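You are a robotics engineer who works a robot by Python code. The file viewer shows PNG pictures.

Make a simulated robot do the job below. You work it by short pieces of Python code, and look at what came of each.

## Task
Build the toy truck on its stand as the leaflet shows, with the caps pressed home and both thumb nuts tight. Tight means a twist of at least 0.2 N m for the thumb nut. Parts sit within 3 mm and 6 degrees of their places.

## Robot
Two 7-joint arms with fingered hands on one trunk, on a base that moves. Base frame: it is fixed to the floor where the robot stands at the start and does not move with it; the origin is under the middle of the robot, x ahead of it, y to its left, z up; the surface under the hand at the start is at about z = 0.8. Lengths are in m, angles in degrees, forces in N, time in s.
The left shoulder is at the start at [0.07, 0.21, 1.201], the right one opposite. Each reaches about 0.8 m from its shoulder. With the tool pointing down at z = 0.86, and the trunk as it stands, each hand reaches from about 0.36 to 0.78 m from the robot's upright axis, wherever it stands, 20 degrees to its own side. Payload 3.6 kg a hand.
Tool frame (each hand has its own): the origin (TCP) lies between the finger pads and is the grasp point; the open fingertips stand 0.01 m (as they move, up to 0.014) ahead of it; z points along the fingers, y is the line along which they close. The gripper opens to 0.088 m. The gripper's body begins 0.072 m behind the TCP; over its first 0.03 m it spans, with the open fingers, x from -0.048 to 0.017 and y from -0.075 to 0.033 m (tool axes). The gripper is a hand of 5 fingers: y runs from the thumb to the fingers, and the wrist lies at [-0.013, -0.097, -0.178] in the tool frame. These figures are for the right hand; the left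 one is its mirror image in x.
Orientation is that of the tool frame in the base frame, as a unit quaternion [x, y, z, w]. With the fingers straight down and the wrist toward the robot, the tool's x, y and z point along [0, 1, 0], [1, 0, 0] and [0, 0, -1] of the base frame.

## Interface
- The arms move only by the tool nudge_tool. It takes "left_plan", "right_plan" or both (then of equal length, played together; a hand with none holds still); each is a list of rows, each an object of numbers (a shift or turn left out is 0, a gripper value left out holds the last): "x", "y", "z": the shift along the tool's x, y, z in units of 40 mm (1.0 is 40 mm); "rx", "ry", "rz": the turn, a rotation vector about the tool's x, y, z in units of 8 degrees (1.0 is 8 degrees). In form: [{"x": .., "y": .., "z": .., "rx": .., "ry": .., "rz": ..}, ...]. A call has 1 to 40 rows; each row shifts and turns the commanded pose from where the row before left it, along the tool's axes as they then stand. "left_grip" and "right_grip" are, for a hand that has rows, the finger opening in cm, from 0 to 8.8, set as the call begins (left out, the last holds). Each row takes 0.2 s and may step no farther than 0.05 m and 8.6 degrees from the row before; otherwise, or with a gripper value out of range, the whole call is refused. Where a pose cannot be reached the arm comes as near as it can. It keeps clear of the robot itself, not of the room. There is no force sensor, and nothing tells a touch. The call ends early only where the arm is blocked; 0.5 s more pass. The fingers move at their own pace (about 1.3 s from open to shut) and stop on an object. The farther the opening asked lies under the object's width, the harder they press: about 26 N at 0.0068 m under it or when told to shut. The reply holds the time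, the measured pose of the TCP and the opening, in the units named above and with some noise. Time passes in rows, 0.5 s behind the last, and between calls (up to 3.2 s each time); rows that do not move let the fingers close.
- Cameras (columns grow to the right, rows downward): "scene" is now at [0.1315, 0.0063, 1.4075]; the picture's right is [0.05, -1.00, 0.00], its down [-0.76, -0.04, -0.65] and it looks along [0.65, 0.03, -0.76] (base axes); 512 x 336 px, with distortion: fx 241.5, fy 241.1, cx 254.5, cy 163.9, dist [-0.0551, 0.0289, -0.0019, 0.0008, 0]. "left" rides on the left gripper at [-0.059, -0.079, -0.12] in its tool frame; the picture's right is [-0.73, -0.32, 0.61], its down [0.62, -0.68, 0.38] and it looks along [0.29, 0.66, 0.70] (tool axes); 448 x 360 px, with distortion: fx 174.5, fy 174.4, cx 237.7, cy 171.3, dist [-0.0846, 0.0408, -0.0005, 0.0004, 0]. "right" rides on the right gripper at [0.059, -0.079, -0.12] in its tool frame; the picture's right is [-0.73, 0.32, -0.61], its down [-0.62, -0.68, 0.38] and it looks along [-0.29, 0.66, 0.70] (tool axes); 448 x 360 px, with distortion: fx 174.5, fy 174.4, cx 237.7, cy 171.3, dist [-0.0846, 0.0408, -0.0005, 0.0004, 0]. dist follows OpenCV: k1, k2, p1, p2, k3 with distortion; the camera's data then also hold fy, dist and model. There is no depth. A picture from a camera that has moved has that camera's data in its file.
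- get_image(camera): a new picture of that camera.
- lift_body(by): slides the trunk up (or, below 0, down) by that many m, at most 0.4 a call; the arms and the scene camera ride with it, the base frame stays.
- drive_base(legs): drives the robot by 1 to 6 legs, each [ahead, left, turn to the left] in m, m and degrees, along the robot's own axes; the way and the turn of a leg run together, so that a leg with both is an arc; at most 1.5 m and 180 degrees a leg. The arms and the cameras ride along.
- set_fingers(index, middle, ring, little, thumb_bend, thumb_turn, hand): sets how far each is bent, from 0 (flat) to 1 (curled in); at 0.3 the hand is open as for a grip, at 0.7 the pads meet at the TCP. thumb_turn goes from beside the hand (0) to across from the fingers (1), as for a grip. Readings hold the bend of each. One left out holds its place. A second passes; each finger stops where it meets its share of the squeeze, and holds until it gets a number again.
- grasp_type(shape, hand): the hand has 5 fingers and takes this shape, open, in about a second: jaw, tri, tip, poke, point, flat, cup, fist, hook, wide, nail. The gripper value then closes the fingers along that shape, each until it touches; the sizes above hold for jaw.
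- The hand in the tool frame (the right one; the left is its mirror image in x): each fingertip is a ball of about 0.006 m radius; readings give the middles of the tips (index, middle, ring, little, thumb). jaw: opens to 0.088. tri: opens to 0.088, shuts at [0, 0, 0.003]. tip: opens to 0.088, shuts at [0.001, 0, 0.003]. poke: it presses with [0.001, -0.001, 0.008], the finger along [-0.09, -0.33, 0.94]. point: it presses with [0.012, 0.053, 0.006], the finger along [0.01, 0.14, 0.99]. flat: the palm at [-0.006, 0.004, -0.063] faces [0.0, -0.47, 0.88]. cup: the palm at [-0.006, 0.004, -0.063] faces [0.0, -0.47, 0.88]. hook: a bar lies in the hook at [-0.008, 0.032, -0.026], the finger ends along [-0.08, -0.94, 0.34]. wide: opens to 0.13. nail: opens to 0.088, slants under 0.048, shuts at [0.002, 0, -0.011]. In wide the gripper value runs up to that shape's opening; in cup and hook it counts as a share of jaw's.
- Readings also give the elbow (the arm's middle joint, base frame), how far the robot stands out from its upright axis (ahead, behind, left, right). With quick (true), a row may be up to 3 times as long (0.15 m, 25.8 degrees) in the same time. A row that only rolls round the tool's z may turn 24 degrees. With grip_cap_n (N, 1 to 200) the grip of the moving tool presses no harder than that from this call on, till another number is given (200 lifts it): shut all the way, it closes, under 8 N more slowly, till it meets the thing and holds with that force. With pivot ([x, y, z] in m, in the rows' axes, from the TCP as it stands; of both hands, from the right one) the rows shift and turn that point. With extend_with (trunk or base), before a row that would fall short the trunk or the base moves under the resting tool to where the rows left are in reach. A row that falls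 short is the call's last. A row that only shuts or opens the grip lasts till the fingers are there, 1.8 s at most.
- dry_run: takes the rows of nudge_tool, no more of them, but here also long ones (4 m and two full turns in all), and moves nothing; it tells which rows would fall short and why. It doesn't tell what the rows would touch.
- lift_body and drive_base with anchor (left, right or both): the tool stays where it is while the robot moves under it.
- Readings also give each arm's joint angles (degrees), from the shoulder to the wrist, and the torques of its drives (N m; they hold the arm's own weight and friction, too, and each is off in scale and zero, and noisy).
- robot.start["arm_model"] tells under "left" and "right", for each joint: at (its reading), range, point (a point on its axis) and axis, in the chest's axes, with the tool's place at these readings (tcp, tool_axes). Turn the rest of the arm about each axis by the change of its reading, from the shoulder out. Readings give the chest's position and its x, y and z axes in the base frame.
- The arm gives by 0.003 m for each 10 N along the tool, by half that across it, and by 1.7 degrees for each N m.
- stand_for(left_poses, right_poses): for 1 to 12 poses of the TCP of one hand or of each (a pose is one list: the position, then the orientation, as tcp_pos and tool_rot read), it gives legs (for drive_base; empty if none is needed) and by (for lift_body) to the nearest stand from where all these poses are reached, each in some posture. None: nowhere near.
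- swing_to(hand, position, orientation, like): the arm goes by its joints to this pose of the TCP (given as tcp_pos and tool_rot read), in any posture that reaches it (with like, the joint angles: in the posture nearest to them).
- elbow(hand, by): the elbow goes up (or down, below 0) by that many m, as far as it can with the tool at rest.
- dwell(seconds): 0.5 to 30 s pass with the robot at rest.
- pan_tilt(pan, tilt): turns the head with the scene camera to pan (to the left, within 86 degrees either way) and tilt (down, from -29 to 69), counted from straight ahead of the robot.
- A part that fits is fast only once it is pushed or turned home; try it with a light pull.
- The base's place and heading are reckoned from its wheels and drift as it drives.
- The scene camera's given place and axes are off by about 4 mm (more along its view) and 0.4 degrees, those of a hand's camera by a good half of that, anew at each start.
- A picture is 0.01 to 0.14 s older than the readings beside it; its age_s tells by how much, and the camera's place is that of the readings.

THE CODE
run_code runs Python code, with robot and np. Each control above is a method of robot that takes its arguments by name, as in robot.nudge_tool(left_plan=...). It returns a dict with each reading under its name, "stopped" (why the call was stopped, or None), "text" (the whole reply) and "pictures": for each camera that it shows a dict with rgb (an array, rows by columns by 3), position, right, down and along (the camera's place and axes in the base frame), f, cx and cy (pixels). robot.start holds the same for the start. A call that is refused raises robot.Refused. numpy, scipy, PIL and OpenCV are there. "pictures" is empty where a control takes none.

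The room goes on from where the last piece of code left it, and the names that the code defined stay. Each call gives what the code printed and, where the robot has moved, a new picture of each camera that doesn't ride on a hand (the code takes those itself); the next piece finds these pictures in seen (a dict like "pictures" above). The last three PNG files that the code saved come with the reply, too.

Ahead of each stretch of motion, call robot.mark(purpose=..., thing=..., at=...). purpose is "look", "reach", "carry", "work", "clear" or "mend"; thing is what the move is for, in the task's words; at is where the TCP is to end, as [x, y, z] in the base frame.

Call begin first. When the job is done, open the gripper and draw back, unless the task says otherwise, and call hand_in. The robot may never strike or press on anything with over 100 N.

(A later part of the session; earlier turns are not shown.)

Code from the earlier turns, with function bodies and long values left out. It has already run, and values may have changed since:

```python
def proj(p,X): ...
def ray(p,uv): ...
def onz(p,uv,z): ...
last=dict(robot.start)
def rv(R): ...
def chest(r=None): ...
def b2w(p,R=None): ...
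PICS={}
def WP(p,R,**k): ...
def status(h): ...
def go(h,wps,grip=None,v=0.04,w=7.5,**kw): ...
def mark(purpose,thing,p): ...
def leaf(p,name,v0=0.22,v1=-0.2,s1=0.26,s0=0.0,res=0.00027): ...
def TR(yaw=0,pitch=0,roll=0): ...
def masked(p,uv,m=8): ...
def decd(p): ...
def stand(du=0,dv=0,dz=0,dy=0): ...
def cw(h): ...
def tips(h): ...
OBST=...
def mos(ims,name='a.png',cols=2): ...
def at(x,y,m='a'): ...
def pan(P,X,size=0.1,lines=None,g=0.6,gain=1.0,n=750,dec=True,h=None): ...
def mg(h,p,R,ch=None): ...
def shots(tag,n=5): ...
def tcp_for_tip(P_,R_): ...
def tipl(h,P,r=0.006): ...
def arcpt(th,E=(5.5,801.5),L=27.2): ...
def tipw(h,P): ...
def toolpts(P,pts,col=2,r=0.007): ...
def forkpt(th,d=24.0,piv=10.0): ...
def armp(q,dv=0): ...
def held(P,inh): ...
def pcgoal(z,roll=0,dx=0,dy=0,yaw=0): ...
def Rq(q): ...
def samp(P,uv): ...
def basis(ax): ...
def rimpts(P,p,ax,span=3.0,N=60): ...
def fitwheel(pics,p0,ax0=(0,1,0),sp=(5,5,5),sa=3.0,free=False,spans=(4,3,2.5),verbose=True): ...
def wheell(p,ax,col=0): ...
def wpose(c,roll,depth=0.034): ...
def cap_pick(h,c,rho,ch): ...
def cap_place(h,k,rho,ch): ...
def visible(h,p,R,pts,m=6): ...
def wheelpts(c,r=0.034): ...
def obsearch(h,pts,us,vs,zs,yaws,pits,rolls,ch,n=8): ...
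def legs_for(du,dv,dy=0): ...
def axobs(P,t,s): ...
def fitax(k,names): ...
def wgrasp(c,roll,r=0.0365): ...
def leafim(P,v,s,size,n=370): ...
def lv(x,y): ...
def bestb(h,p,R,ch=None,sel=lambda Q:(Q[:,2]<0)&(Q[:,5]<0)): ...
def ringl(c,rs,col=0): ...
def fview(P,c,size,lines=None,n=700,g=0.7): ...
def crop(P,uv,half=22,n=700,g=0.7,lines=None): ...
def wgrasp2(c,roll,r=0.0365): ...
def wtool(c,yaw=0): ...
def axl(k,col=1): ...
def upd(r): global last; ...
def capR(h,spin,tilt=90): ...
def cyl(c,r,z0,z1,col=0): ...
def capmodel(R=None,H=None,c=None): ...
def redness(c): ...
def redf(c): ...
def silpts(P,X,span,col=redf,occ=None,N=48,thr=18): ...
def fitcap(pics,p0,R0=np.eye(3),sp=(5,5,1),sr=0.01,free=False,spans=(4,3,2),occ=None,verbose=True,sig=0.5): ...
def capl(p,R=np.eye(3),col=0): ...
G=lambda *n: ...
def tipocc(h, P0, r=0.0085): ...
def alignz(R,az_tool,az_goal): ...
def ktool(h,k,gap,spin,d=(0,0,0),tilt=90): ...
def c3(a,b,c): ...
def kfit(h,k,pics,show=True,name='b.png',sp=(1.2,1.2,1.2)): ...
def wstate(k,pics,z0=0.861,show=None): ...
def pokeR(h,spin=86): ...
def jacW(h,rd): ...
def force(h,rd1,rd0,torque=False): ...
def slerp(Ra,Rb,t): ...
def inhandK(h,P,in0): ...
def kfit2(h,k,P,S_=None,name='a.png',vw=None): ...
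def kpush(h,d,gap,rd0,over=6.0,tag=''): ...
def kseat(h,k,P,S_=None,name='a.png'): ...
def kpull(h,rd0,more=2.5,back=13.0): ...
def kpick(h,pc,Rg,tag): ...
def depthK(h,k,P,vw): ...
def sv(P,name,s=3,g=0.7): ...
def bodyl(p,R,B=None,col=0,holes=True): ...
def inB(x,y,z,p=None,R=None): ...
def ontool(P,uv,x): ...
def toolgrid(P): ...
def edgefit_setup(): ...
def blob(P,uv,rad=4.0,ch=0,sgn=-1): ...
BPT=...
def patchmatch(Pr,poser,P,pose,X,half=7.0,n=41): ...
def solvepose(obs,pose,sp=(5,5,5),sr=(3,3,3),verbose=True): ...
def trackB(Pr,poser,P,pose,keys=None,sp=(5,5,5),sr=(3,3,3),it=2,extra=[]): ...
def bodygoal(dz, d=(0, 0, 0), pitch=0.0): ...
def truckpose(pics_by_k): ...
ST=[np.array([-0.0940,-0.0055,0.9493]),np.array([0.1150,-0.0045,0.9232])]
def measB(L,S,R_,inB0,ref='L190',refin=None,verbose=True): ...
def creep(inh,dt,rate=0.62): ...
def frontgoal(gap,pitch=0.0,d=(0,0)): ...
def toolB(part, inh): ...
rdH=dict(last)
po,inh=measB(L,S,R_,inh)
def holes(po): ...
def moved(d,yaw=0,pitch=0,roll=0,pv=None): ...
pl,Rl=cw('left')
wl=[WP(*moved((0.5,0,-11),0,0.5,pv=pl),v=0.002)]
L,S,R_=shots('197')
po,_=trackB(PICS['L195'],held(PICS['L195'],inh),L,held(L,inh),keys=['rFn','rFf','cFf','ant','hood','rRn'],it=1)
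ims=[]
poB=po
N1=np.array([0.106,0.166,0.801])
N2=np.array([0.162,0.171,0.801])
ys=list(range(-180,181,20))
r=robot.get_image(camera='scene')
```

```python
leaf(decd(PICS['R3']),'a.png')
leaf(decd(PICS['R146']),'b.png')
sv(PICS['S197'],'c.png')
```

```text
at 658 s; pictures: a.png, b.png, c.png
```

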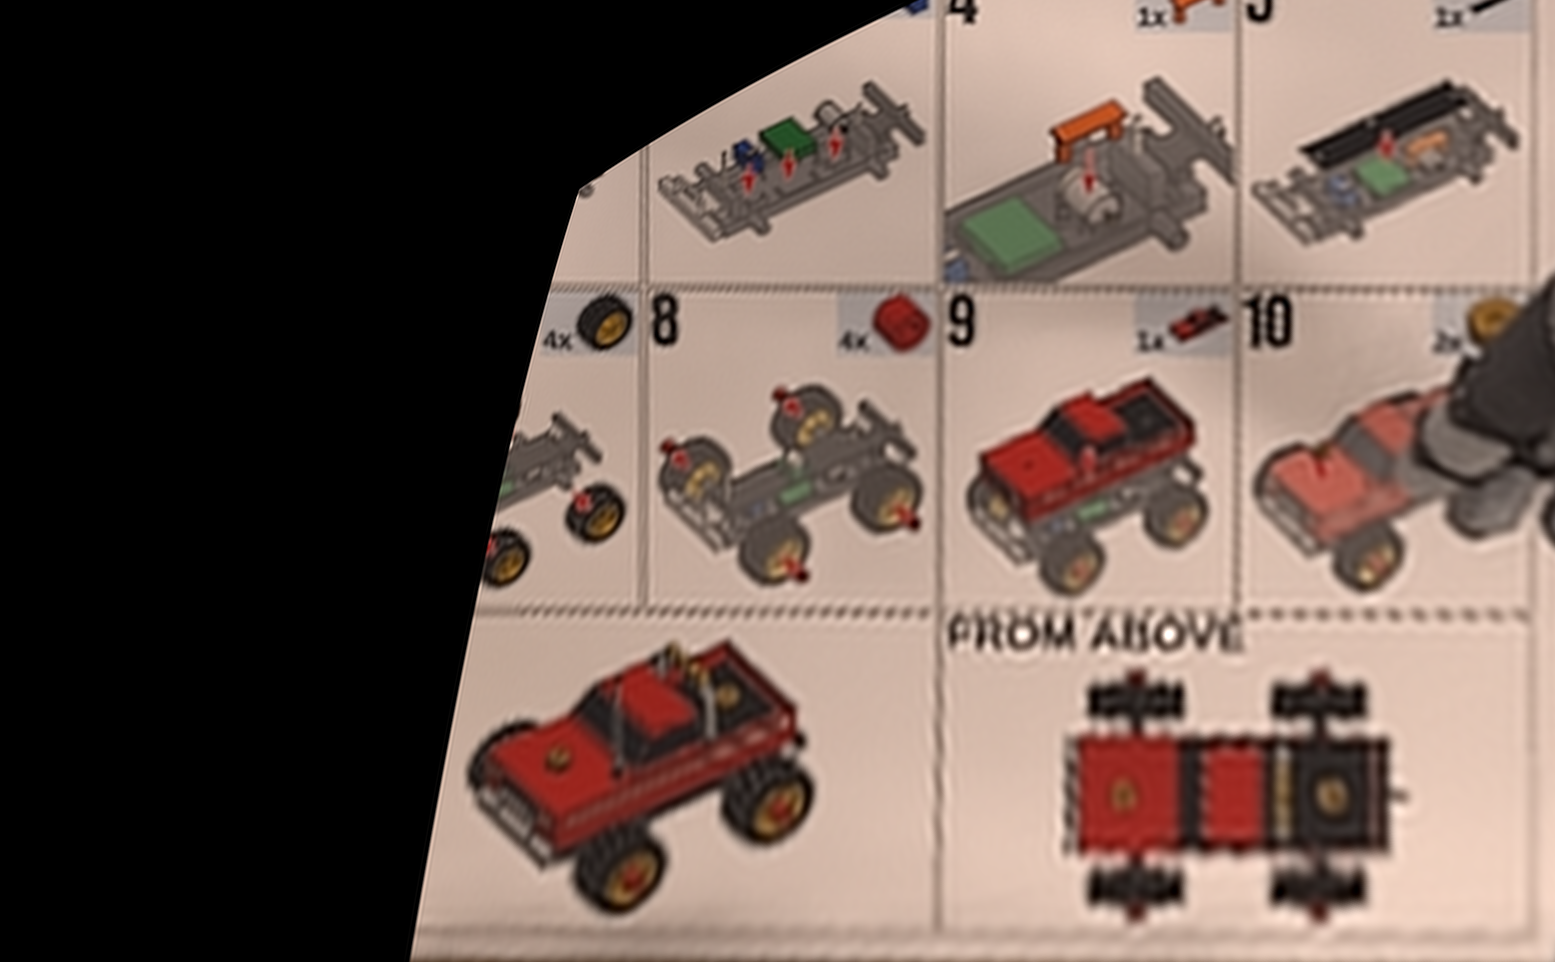

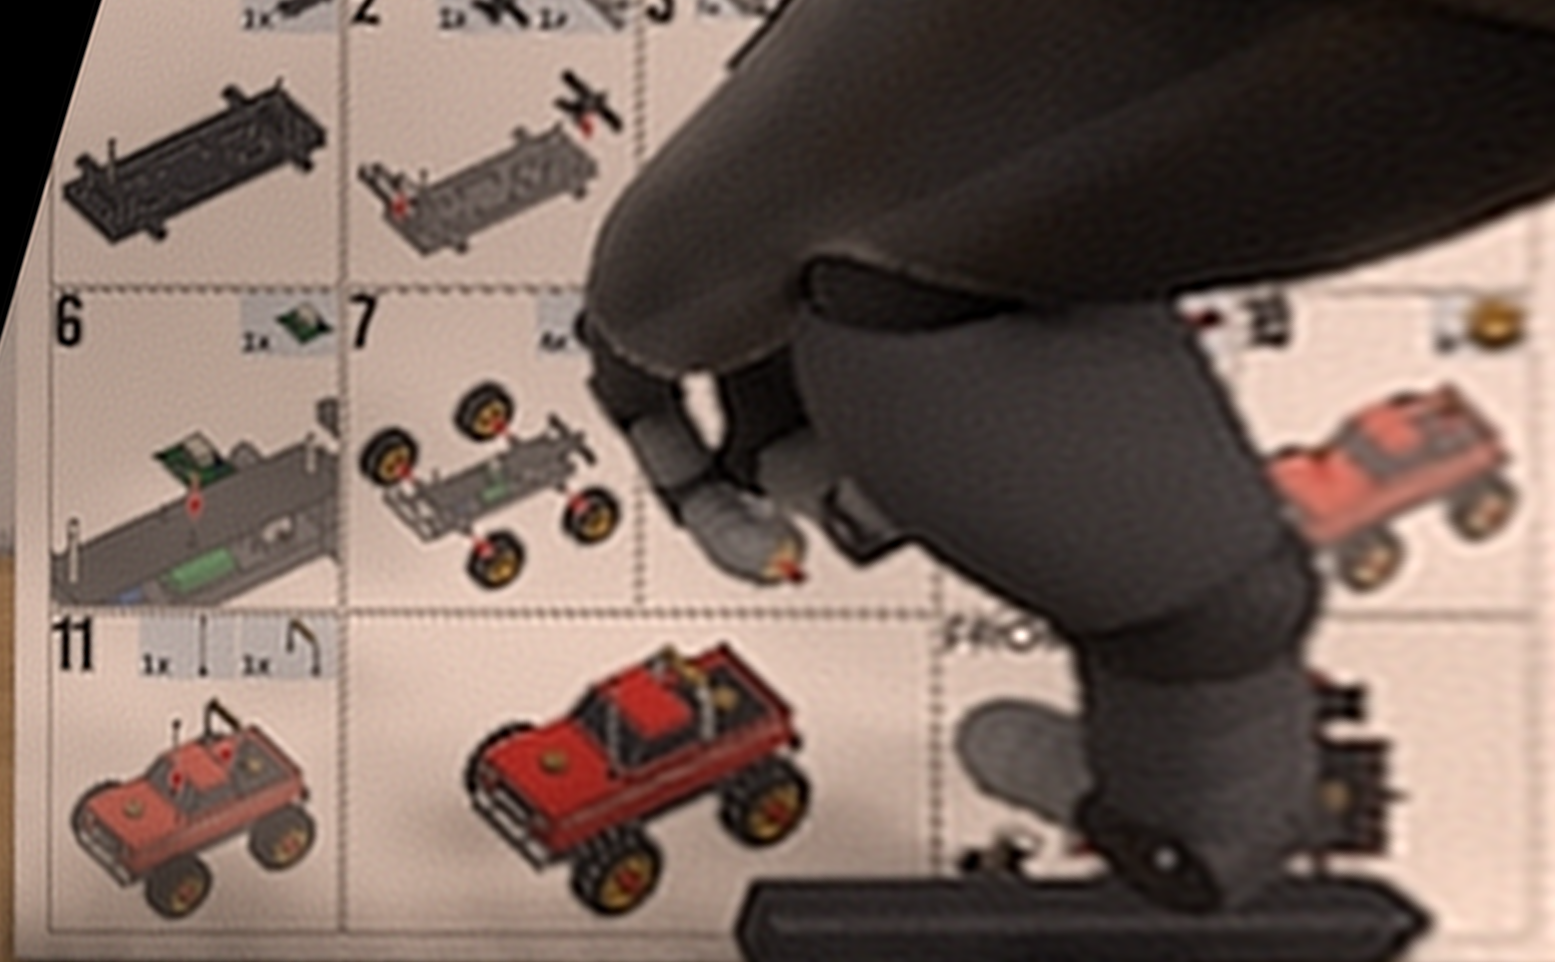

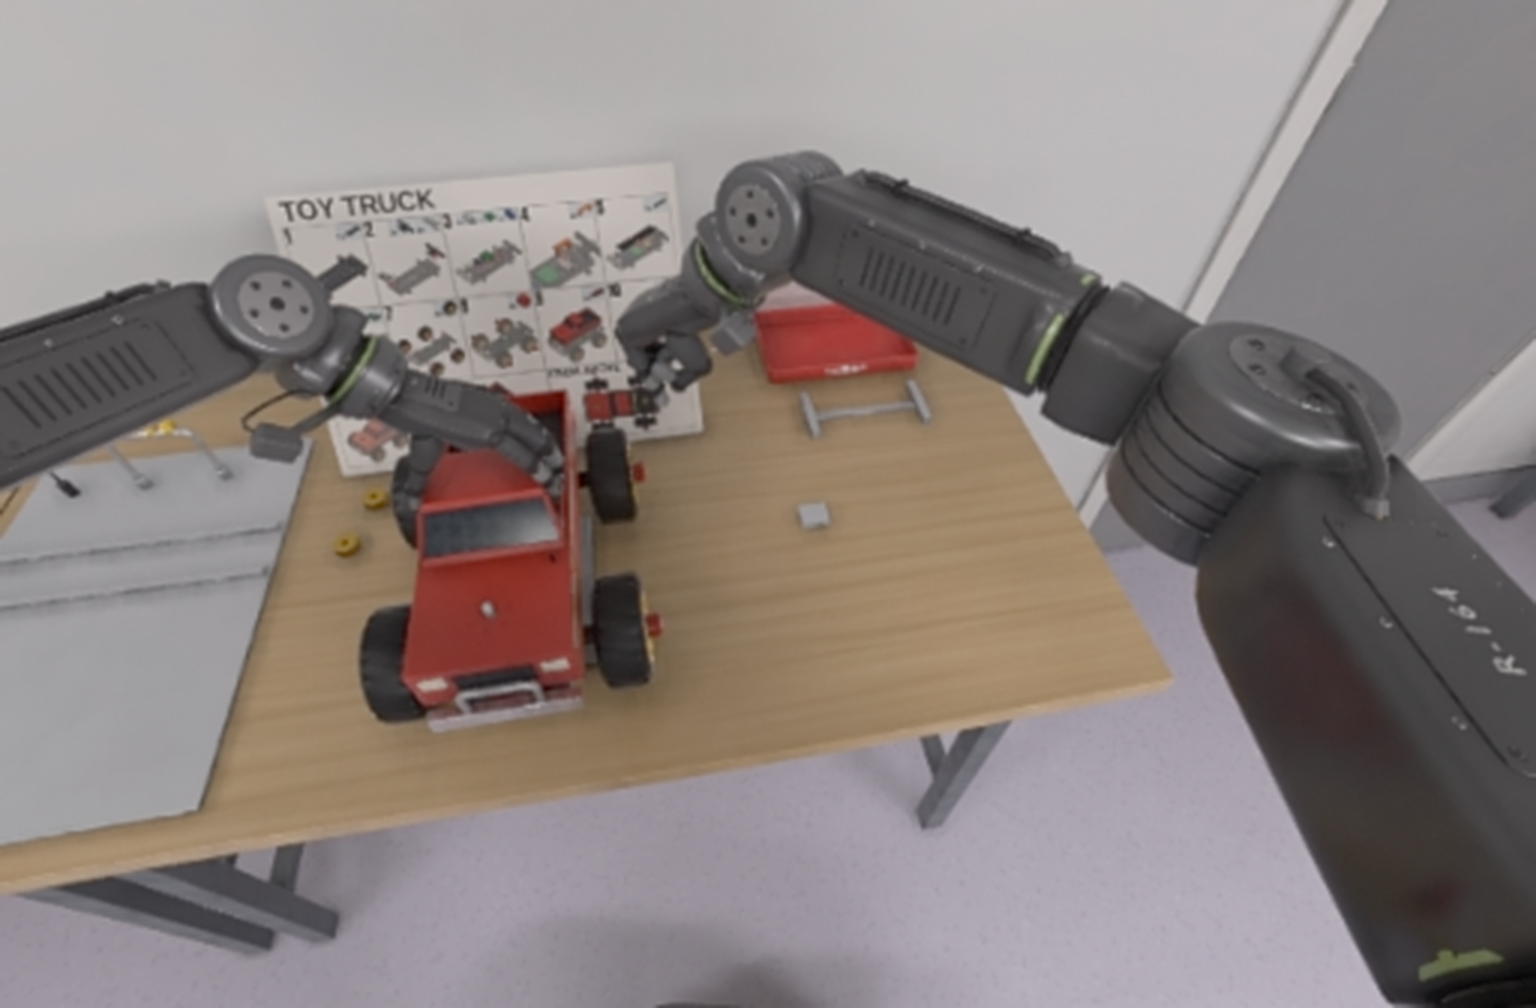

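```python
S=PICS['S197']
ims=[pan(S,[0.14,0.185,0.808],0.14,n=700), pan(PICS['L186'],[0.14,0.185,0.808],0.14,n=700), pan(PICS['L197'],[0.14,0.185,0.808],0.3,n=700), pan(PICS['R197'],[0.02,0.0,0.94],0.36,n=700)]
mos(ims,'a.png',2)
print(OBST); tips('left')
```

```text
{'table': (-190, 420, -700, 1500, 700, 802), 'stand': (-65, 85, -62, 54, 800, 866), 'foot': (-75, 95, -75, 65, 800, 806), 'chassis': (-126, 144, -50, 41, 840, 870), 'axF': (-91, -75, -126, 116, 856, 872), 'axR': (93, 109, -126, 116, 856, 872), 'studF': (-100, -91, -9, 0, 860, 950), 'studR': (109, 118, -9, 0, 860, 923), 'bumpF': (-156, -140, -65, 56, 869, 912), 'bumpR': (158, 172, -65, 56, 869, 886), 'bulkR': (106, 120, -31, 22, 860, 889), 'bulkF': (-103, -89, -31, 22, 860, 889), 'body': (-150, -26, -345, -228, 800, 848), 'antenna': (222, 240, 500, 522, 800, 946), 'nuts': (92, 176, 152, 185, 800, 815), 'deck': (-105, 125, -33, 23, 880, 892), 'cab': (-142, -25, -430, -338, 800, 887), 'hood': (-150, -20, -535, -345, 800, 848), 'wFR': [-128, -36, -120, -77, 815, 907], 'wRR': [57, 149, -120, -77, 815, 907], 'wFL': [-128, -36, 66, 111, 815, 907], 'wRL': [57, 149, 66, 111, 815, 907], 'rb1': [227, 236, 346, 354, 800, 884], 'rb2': [228, 237, 435, 443, 800, 884], 'rbT': [225, 240, 346, 443, 876, 898], 'mat': [-160, 290, 255, 560, 790, 805]}
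wide 0.097 bend [0.28, 0.28, 0.28, 0.28, 0.11, 0.97] tips [[-3.8, 53.8, -0.4], [9.5, 54.0, 0.8], [23.1, 53.7, -0.1], [36.0, 49.9, -17.6], [0.0, -58.5, -1.2]]
at 658 s; pictures: a.png
```

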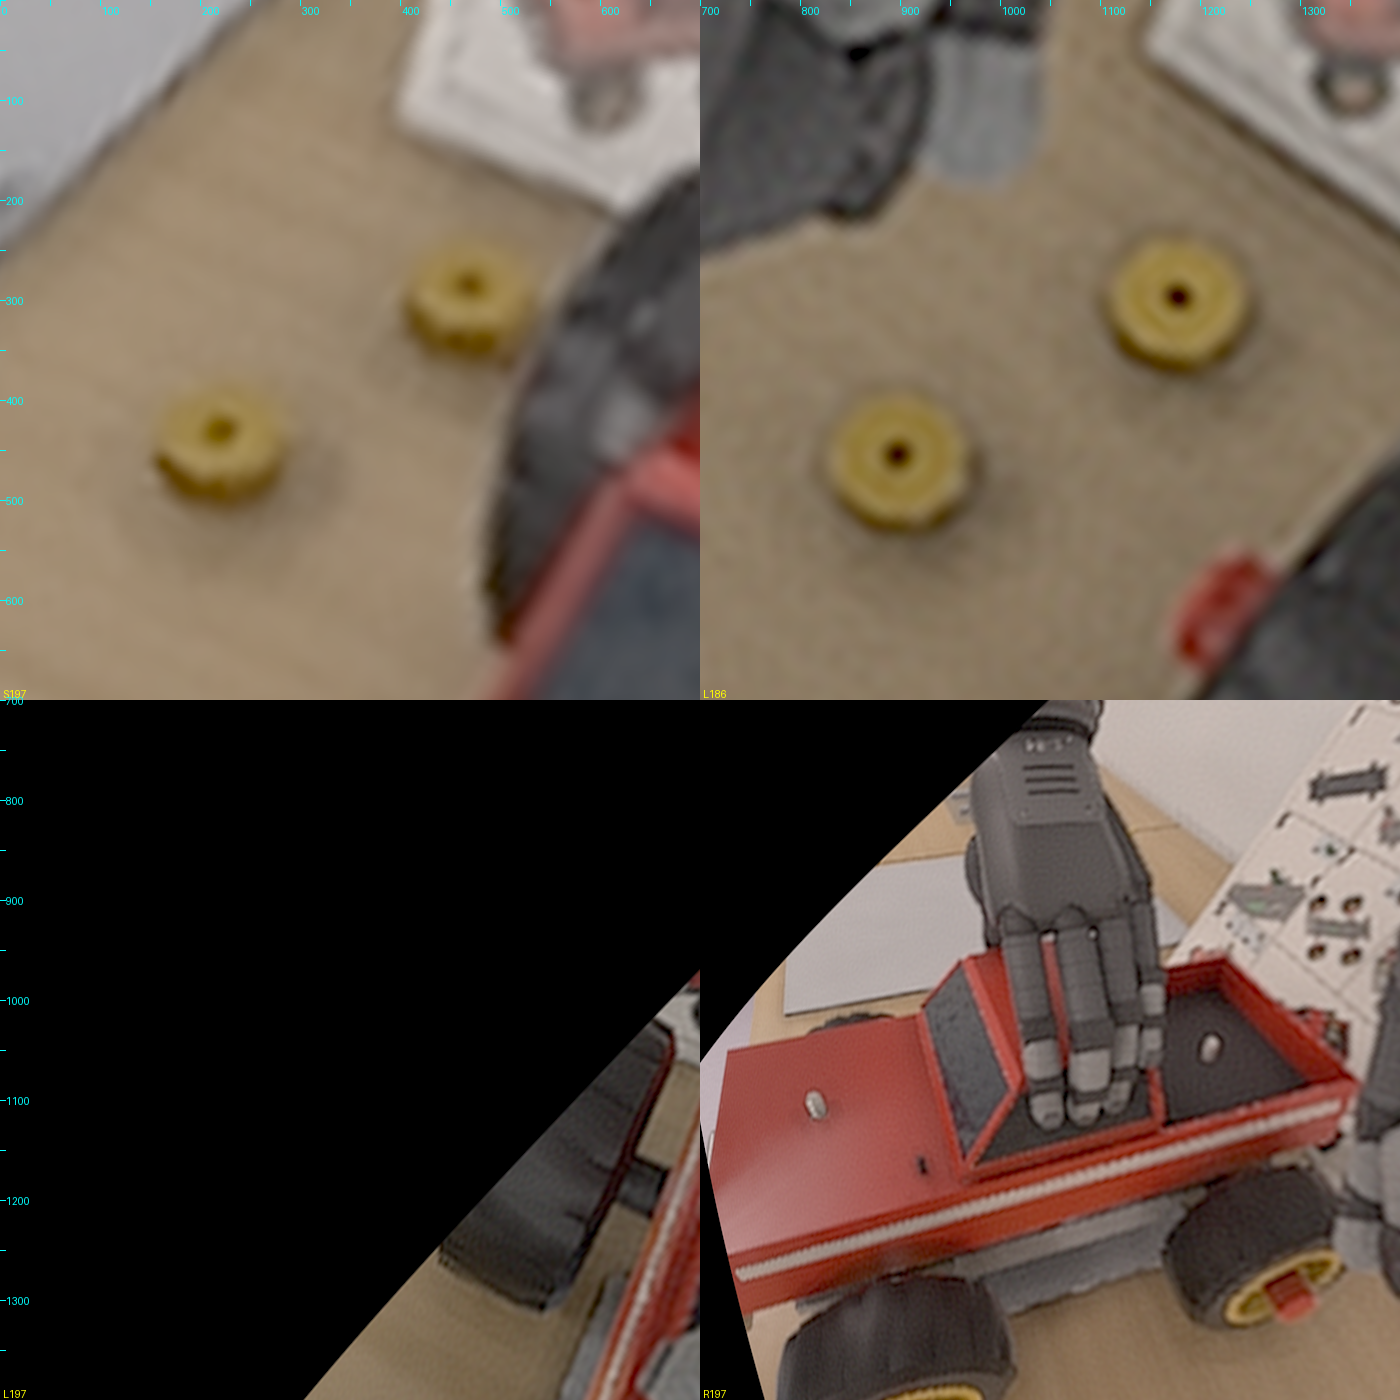

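```python
def tri2(obs):
    A=np.zeros((3,3)); b=np.zeros(3)
    for P,uv in obs:
        d=ray(P,uv); d=d/np.linalg.norm(d); M=np.eye(3)-np.outer(d,d); A+=M; b+=M@P['position']
    X=np.linalg.solve(A,b); return X,[np.round(proj(P,X).ravel()-uv,2) for P,uv in obs]
for nm,a,b in (('N1',(220,430),(898,455)),('N2',(469,284),(1178,296))):
    oa=at(*a); ob=at(*b)
    print(nm,tri2([oa,ob]),onz(*oa,0.812),onz(*ob,0.812))
print([k for k in PICS][-40:])
# find pictures that see nut N2 closest
c=[]
for k,P in PICS.items():
    try:
        X=np.array([0.162,0.171,0.81]); d=X-P['position']
        if d@P['along']<0.03: continue
        uv=proj(P,X).ravel(); H,Wd=P['rgb'].shape[:2]
        if 10<uv[0]<Wd-10 and 10<uv[1]<H-10:
            px=samp(P,uv[None]+np.array([[3,0]]))[0]
            c.append((round(np.linalg.norm(d),3),k,np.round(np.degrees(np.arcsin(-d[2]/np.linalg.norm(d)))),px.round()))
    except Exception as e: pass
c.sort(key=lambda x:x[0])
for x in c[:40]: print(x)
```

```text
N1 (array([0.1019, 0.1911, 0.814 ]), [array([ 0.04, -0.01]), array([-0.05,  0.02])]) [0.1036 0.1924 0.812 ] [0.1025 0.1917 0.812 ]
N2 (array([0.163 , 0.1711, 0.8146]), [array([-0.,  0.]), array([ 0., -0.])]) [0.1656 0.1725 0.812 ] [0.1642 0.1718 0.812 ]
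['R179', 'R180', 'R181', 'R182', 'R183', 'L184', 'S184', 'R184', 'L185', 'L186', 'S186', 'R186', 'L187', 'S187', 'R187', 'L188', 'S188', 'R188', 'L189', 'L190', 'S190', 'L191', 'L192', 'S192', 'R192', 'L193', 'S193', 'R193', 'L194', 'S194', 'R194', 'L195', 'S195', 'R195', 'L196', 'S196', 'R196', 'L197', 'S197', 'R197']
(np.float64(0.143), 'L150', np.float64(65.0), array([43., 23.,  0.], dtype=float32))
(np.float64(0.148), 'L149', np.float64(63.0), array([38., 19.,  0.], dtype=float32))
(np.float64(0.148), 'L151', np.float64(70.0), array([39., 21.,  1.], dtype=float32))
(np.float64(0.148), 'L152', np.float64(70.0), array([39., 21.,  1.], dtype=float32))
(np.float64(0.149), 'L148', np.float64(62.0), array([39., 21., -0.], dtype=float32))
(np.float64(0.15), 'L145', np.float64(61.0), array([35., 17.,  0.], dtype=float32))
(np.float64(0.151), 'L147', np.float64(60.0), array([37., 19.,  0.], dtype=float32))
(np.float64(0.152), 'L146', np.float64(59.0), array([29., 14.,  0.], dtype=float32))
(np.float64(0.153), 'L144', np.float64(59.0), array([38., 20.,  0.], dtype=float32))
(np.float64(0.153), 'L157', np.float64(68.0), array([41., 22.,  0.], dtype=float32))
(np.float64(0.153), 'L158', np.float64(67.0), array([42., 23.,  0.], dtype=float32))
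(np.float64(0.165), 'Lcap', np.float64(55.0), array([23.,  9.,  0.], dtype=float32))
(np.float64(0.181), 'L154', np.float64(74.0), array([42., 25.,  0.], dtype=float32))
(np.float64(0.181), 'L155', np.float64(74.0), array([46., 27., -0.], dtype=float32))
(np.float64(0.181), 'L156', np.float64(74.0), array([51., 33.,  3.], dtype=float32))
(np.float64(0.183), 'L153', np.float64(69.0), array([45., 25., -0.], dtype=float32))
(np.float64(0.232), 'R146', np.float64(64.0), array([50., 25., -0.], dtype=float32))
(np.float64(0.232), 'R147', np.float64(64.0), array([49., 24., -0.], dtype=float32))
(np.float64(0.232), 'R148', np.float64(64.0), array([62., 34.,  1.], dtype=float32))
(np.float64(0.232), 'R149', np.float64(64.0), array([59., 32.,  0.], dtype=float32))
(np.float64(0.232), 'R150', np.float64(64.0), array([50., 25., -0.], dtype=float32))
(np.float64(0.232), 'R151', np.float64(64.0), array([52., 26., -0.], dtype=float32))
(np.float64(0.232), 'R152', np.float64(64.0), array([50., 25., -1.], dtype=float32))
(np.float64(0.232), 'R153', np.float64(64.0), array([51., 25., -0.], dtype=float32))
(np.float64(0.232), 'R155', np.float64(64.0), array([58., 31.,  1.], dtype=float32))
(np.float64(0.232), 'R156', np.float64(65.0), array([53., 26., -1.], dtype=float32))
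(np.float64(0.232), 'R158', np.float64(64.0), array([48., 22., -1.], dtype=float32))
(np.float64(0.232), 'R159', np.float64(64.0), array([50., 25., -0.], dtype=float32))
(np.float64(0.232), 'R162', np.float64(64.0), array([50., 25., -0.], dtype=float32))
(np.float64(0.233), 'R154', np.float64(64.0), array([42., 19., -0.], dtype=float32))
(np.float64(0.233), 'R157', np.float64(64.0), array([51., 25., -1.], dtype=float32))
(np.float64(0.239), 'L138', np.float64(60.0), array([101.,  75.,  21.], dtype=float32))
(np.float64(0.242), 'L137', np.float64(59.0), array([102.,  75.,  22.], dtype=float32))
(np.float64(0.244), 'L131', np.float64(59.0), array([100.,  74.,  21.], dtype=float32))
(np.float64(0.244), 'L136', np.float64(59.0), array([103.,  77.,  22.], dtype=float32))
(np.float64(0.246), 'L132', np.float64(59.0), array([100.,  75.,  21.], dtype=float32))
(np.float64(0.246), 'L134', np.float64(58.0), array([101.,  75.,  21.], dtype=float32))
(np.float64(0.248), 'L130', np.float64(59.0), array([110.,  82.,  25.], dtype=float32))
(np.float64(0.248), 'L133', np.float64(59.0), array([103.,  77.,  22.], dtype=float32))
(np.float64(0.248), 'L135', np.float64(58.0), array([103.,  77.,  22.], dtype=float32))
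at 658 s; pictures: none, as the robot has not moved
```

```python
N1=np.array([0.1019,0.1911,0.814]); N2=np.array([0.1625,0.1711,0.814])
def nutl(c,r=0.013,h=0.0125,cc=0):
    a=np.linspace(0,2*np.pi,40); C=np.c_[np.cos(a),np.sin(a),0*a]
    return [(c+r*C,cc),(c+r*C-[0,0,h],cc+1),(c+0.0025*C,cc)]
ims=[pan(PICS[k],N2-[0,0,0.005],0.05,n=490,lines=l) for k,l in (('L150',None),('L146',None),('Lcap',None),('L154',None),('R148',None),('L150',nutl(N2)))]
mos(ims,'a.png',3)
for k in ['L197','R197','R196','R192']:
    pass
ims=[pan(PICS['R197'],np.array(s)/ (1000 if np.abs(s).max()>5 else 1),0.04,n=490) for s in (ST if not isinstance(ST,dict) else ST.values())]
ims+= [pan(PICS['R197'],inB(-62.6,-48.4,50,*poB) if True else 0,0.04,n=490)]
mos(ims,'b.png',3)
print(ST,poB)
```

```text
[array([-0.094 , -0.0055,  0.9493]), array([ 0.115 , -0.0045,  0.9232])] (array([ 0.0103, -0.0043,  0.8915]), array([[ 1.    , -0.0069, -0.0042],
       [ 0.0069,  1.    , -0.0039],
       [ 0.0042,  0.0039,  1.    ]]))
at 658 s; pictures: a.png, b.png
```

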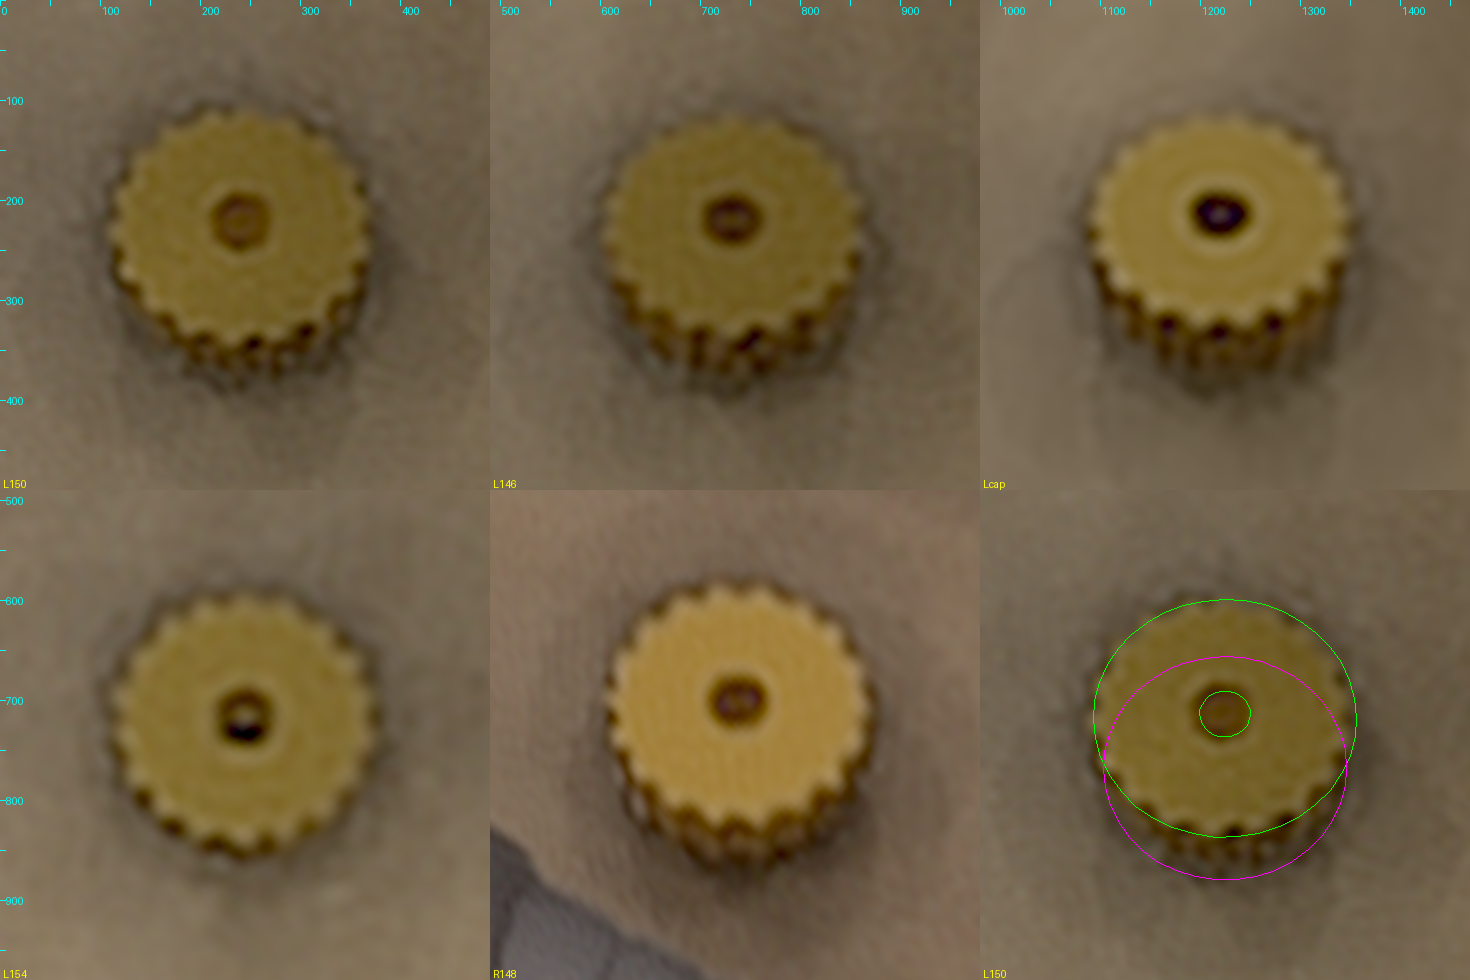

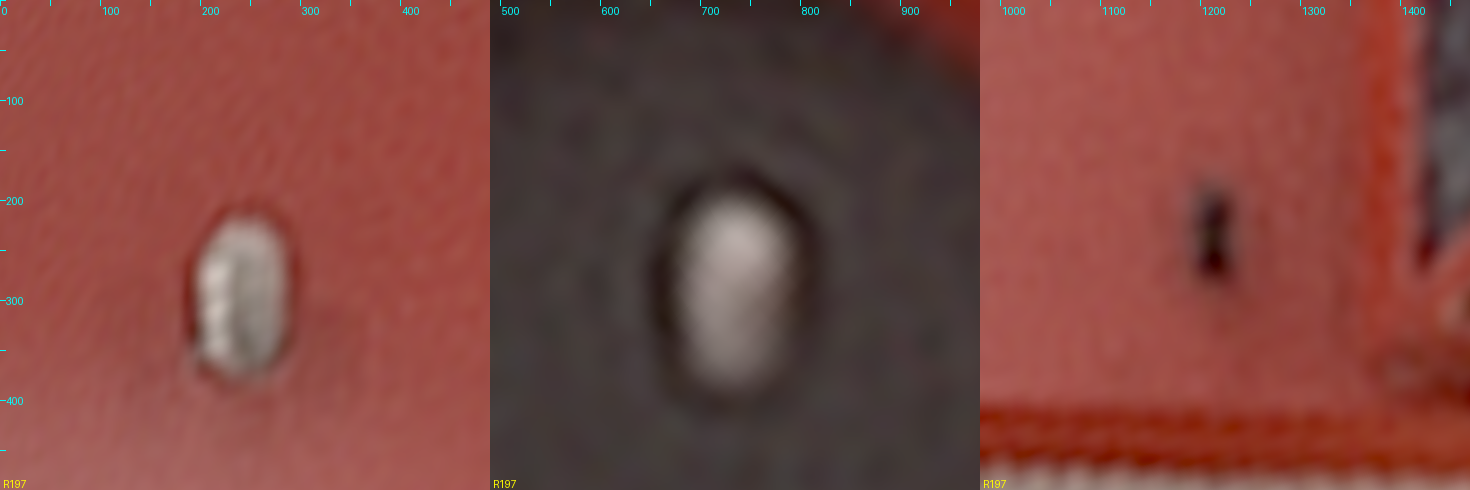

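```python
def seers(X,maxd=0.6,pref='LRS'):
    c=[]
    for k,P in PICS.items():
        try:
            if k[0] not in pref: continue
            d=X-P['position']
            if d@P['along']<0.03: continue
            uv=proj(P,X).ravel(); H,Wd=P['rgb'].shape[:2]
            if 10<uv[0]<Wd-10 and 10<uv[1]<H-10 and np.linalg.norm(d)<maxd:
                if k[0]!='S' and masked(P,uv,4): continue
                c.append((round(float(np.linalg.norm(d)),3),k,int(np.degrees(np.arcsin(-d[2]/np.linalg.norm(d)))),int(np.degrees(np.arctan2(d[1],d[0])))))
        except Exception as e: pass
    c.sort(); return c
print(seers(np.array([0.23,0.512,0.83]))[:25]); print(seers(np.array([0.231,0.394,0.88]))[:25])
```

```text
[(0.204, 'L128', 63, 48), (0.223, 'L127', 65, 48), (0.244, 'L123', 49, 64), (0.263, 'L122', 52, 63), (0.269, 'L141', 24, 84), (0.276, 'L142', 26, 83), (0.279, 'L140', 29, 84), (0.321, 'L159', 25, 23), (0.328, 'L160', 25, 25), (0.342, 'L161', 24, 26), (0.362, 'L5', 28, -9), (0.44, 'L166', 34, -10), (0.44, 'L168', 34, -9), (0.44, 'L172', 34, -10), (0.441, 'L174', 34, -9), (0.489, 'L61', 14, 52), (0.489, 'L62', 14, 52), (0.575, 'L4', 46, 15)]
[(0.142, 'L141', 25, 78), (0.15, 'L142', 30, 77), (0.153, 'L140', 34, 78), (0.243, 'L118', 26, -17), (0.245, 'L117', 27, -17), (0.254, 'L54', 61, 62), (0.28, 'L159', 18, 0), (0.283, 'L160', 18, 2), (0.295, 'L161', 17, 4), (0.318, 'L53', 44, 2), (0.393, 'L61', 10, 42), (0.393, 'L62', 10, 42), (0.448, 'L166', 26, -26), (0.448, 'L168', 26, -26), (0.448, 'L174', 26, -26), (0.449, 'L172', 26, -26), (0.53, 'L4', 43, -1), (0.566, 'L50', 7, 63), (0.566, 'L51', 7, 63), (0.566, 'R24', 13, 58), (0.567, 'L49', 7, 63), (0.567, 'L52', 7, 63), (0.568, 'L48', 7, 64), (0.569, 'L1', 40, 5), (0.569, 'L1b', 39, 5)]
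at 658 s; pictures: none, as the robot has not moved
```

```python
A0=np.array([0.23,0.512,0.87])
ims=[pan(PICS[k],A0,0.08,n=370,h=800) for k in ('L128','L123','L141','L159')]
mos(ims,'a.png',4)
RB0=np.array([0.231,0.394,0.855])
ims=[pan(PICS[k],RB0,0.14,n=700) for k in ('L141','L118','L54','L159')]
mos(ims,'b.png',2)
```

```text
at 658 s; pictures: a.png, b.png
```

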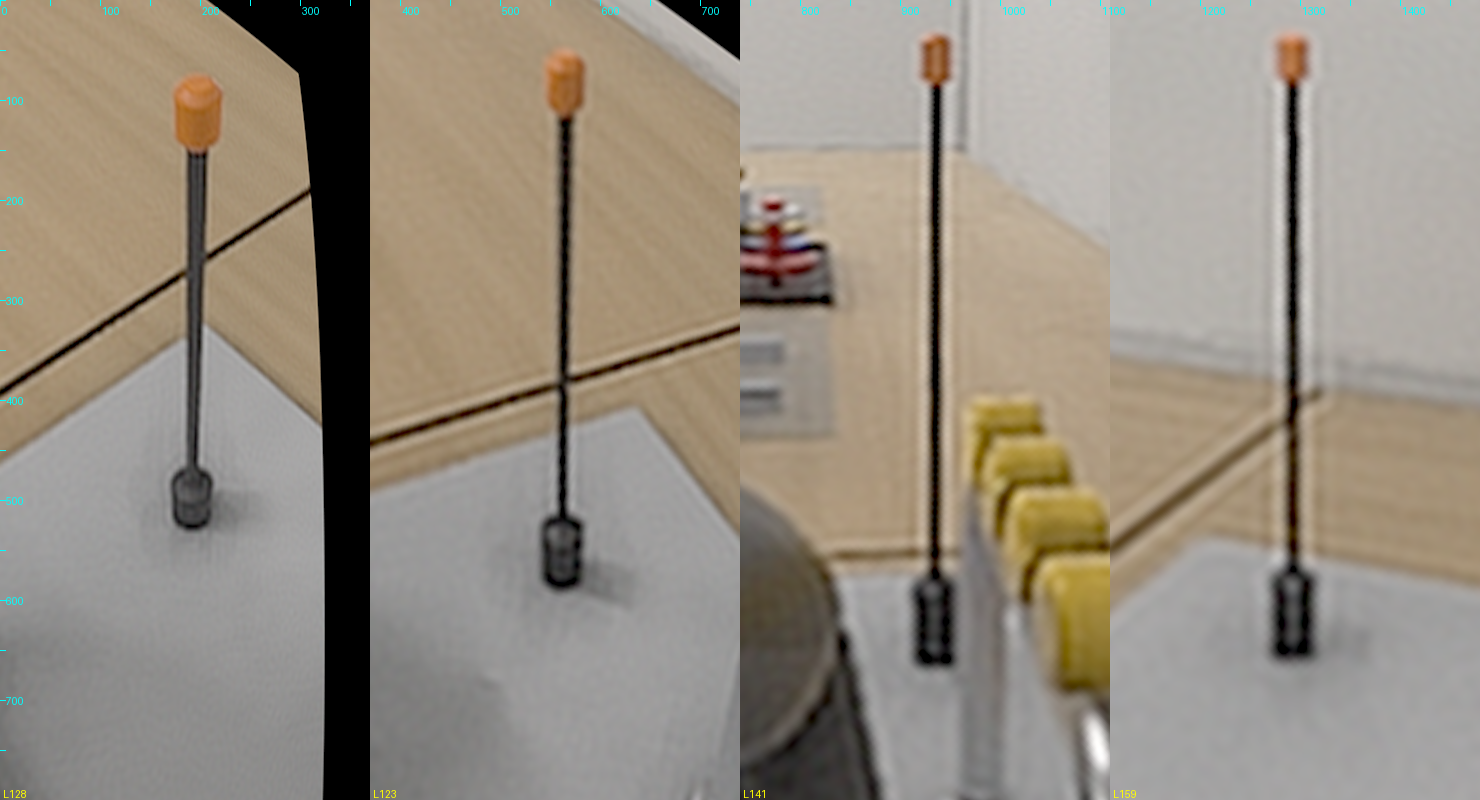

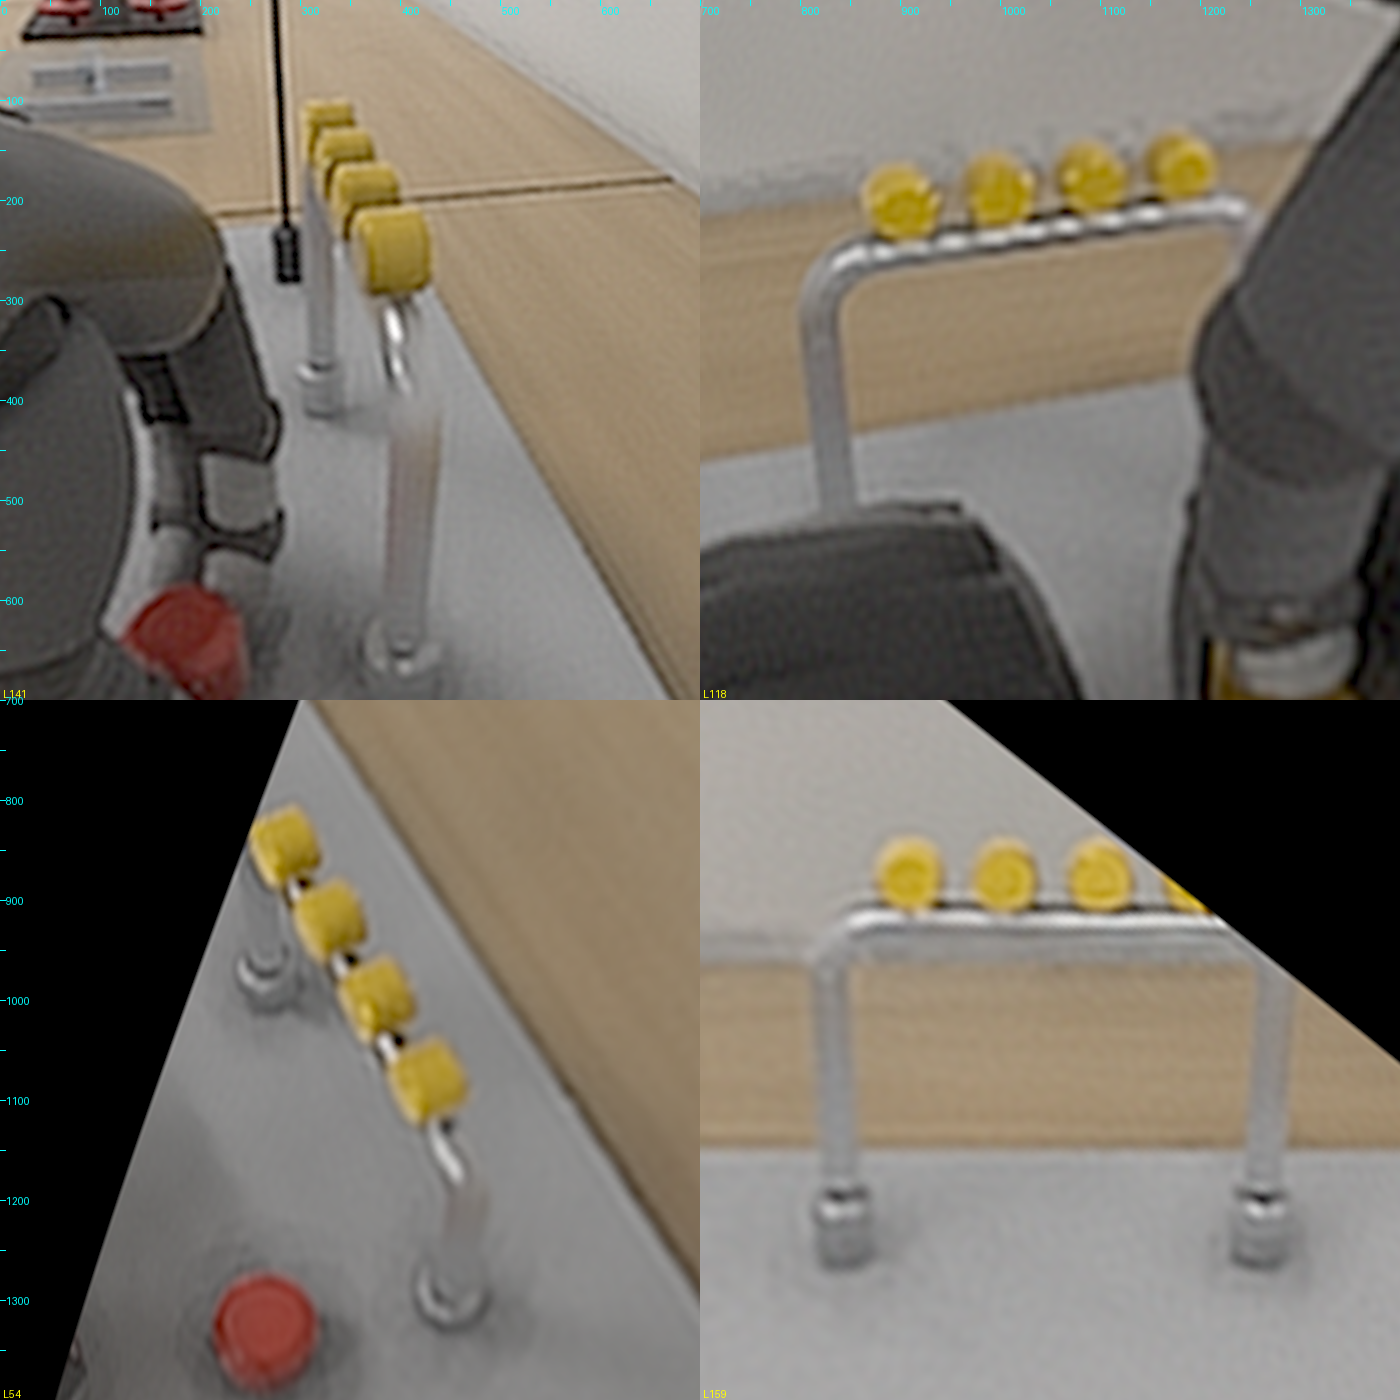

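```python
import time
for k in ['body','cab','hood','nuts']: OBST.pop(k,None)
OBST['hood']=(-141,-38,-64,56,890,938); OBST['cab']=(-20,51,-58,50,890,977); OBST['wind']=(-38,-20,-60,52,890,955)
OBST['bed']=(51,161,-64,56,890,912); OBST['bedL']=(51,161,51,56,890,938); OBST['bedR']=(51,161,-64,-59,890,938); OBST['tail']=(156,161,-64,56,890,938)
OBST['capRL']=(92,112,110,123,852,872); OBST['capFL']=(-92,-72,110,123,852,872)
print(chest(), b2w(chest()[0]) if True else 0)
def yr(h,p,ch,th=8,ys=range(-200,101,10)):
    m=[(y,mg(h,p,TR(y),ch)) for y in ys]; ok=[y for y,v in m if v>=th]
    return (min(ok),max(ok),len(ok)) if ok else None
t0=time.time()
print(yr('left',[-0.094,-0.0055,0.948],None),time.time()-t0)
```

```text
(array([0.0077, 0.1799, 1.2088]), array([[ 0.8571,  0.5152,  0.0019],
       [-0.5152,  0.8571, -0.0004],
       [-0.0018, -0.0007,  1.    ]])) [-0.5381 -0.127   1.2088]
(-160, -50, 12) 0.05399155616760254
at 658 s; pictures: none, as the robot has not moved
```

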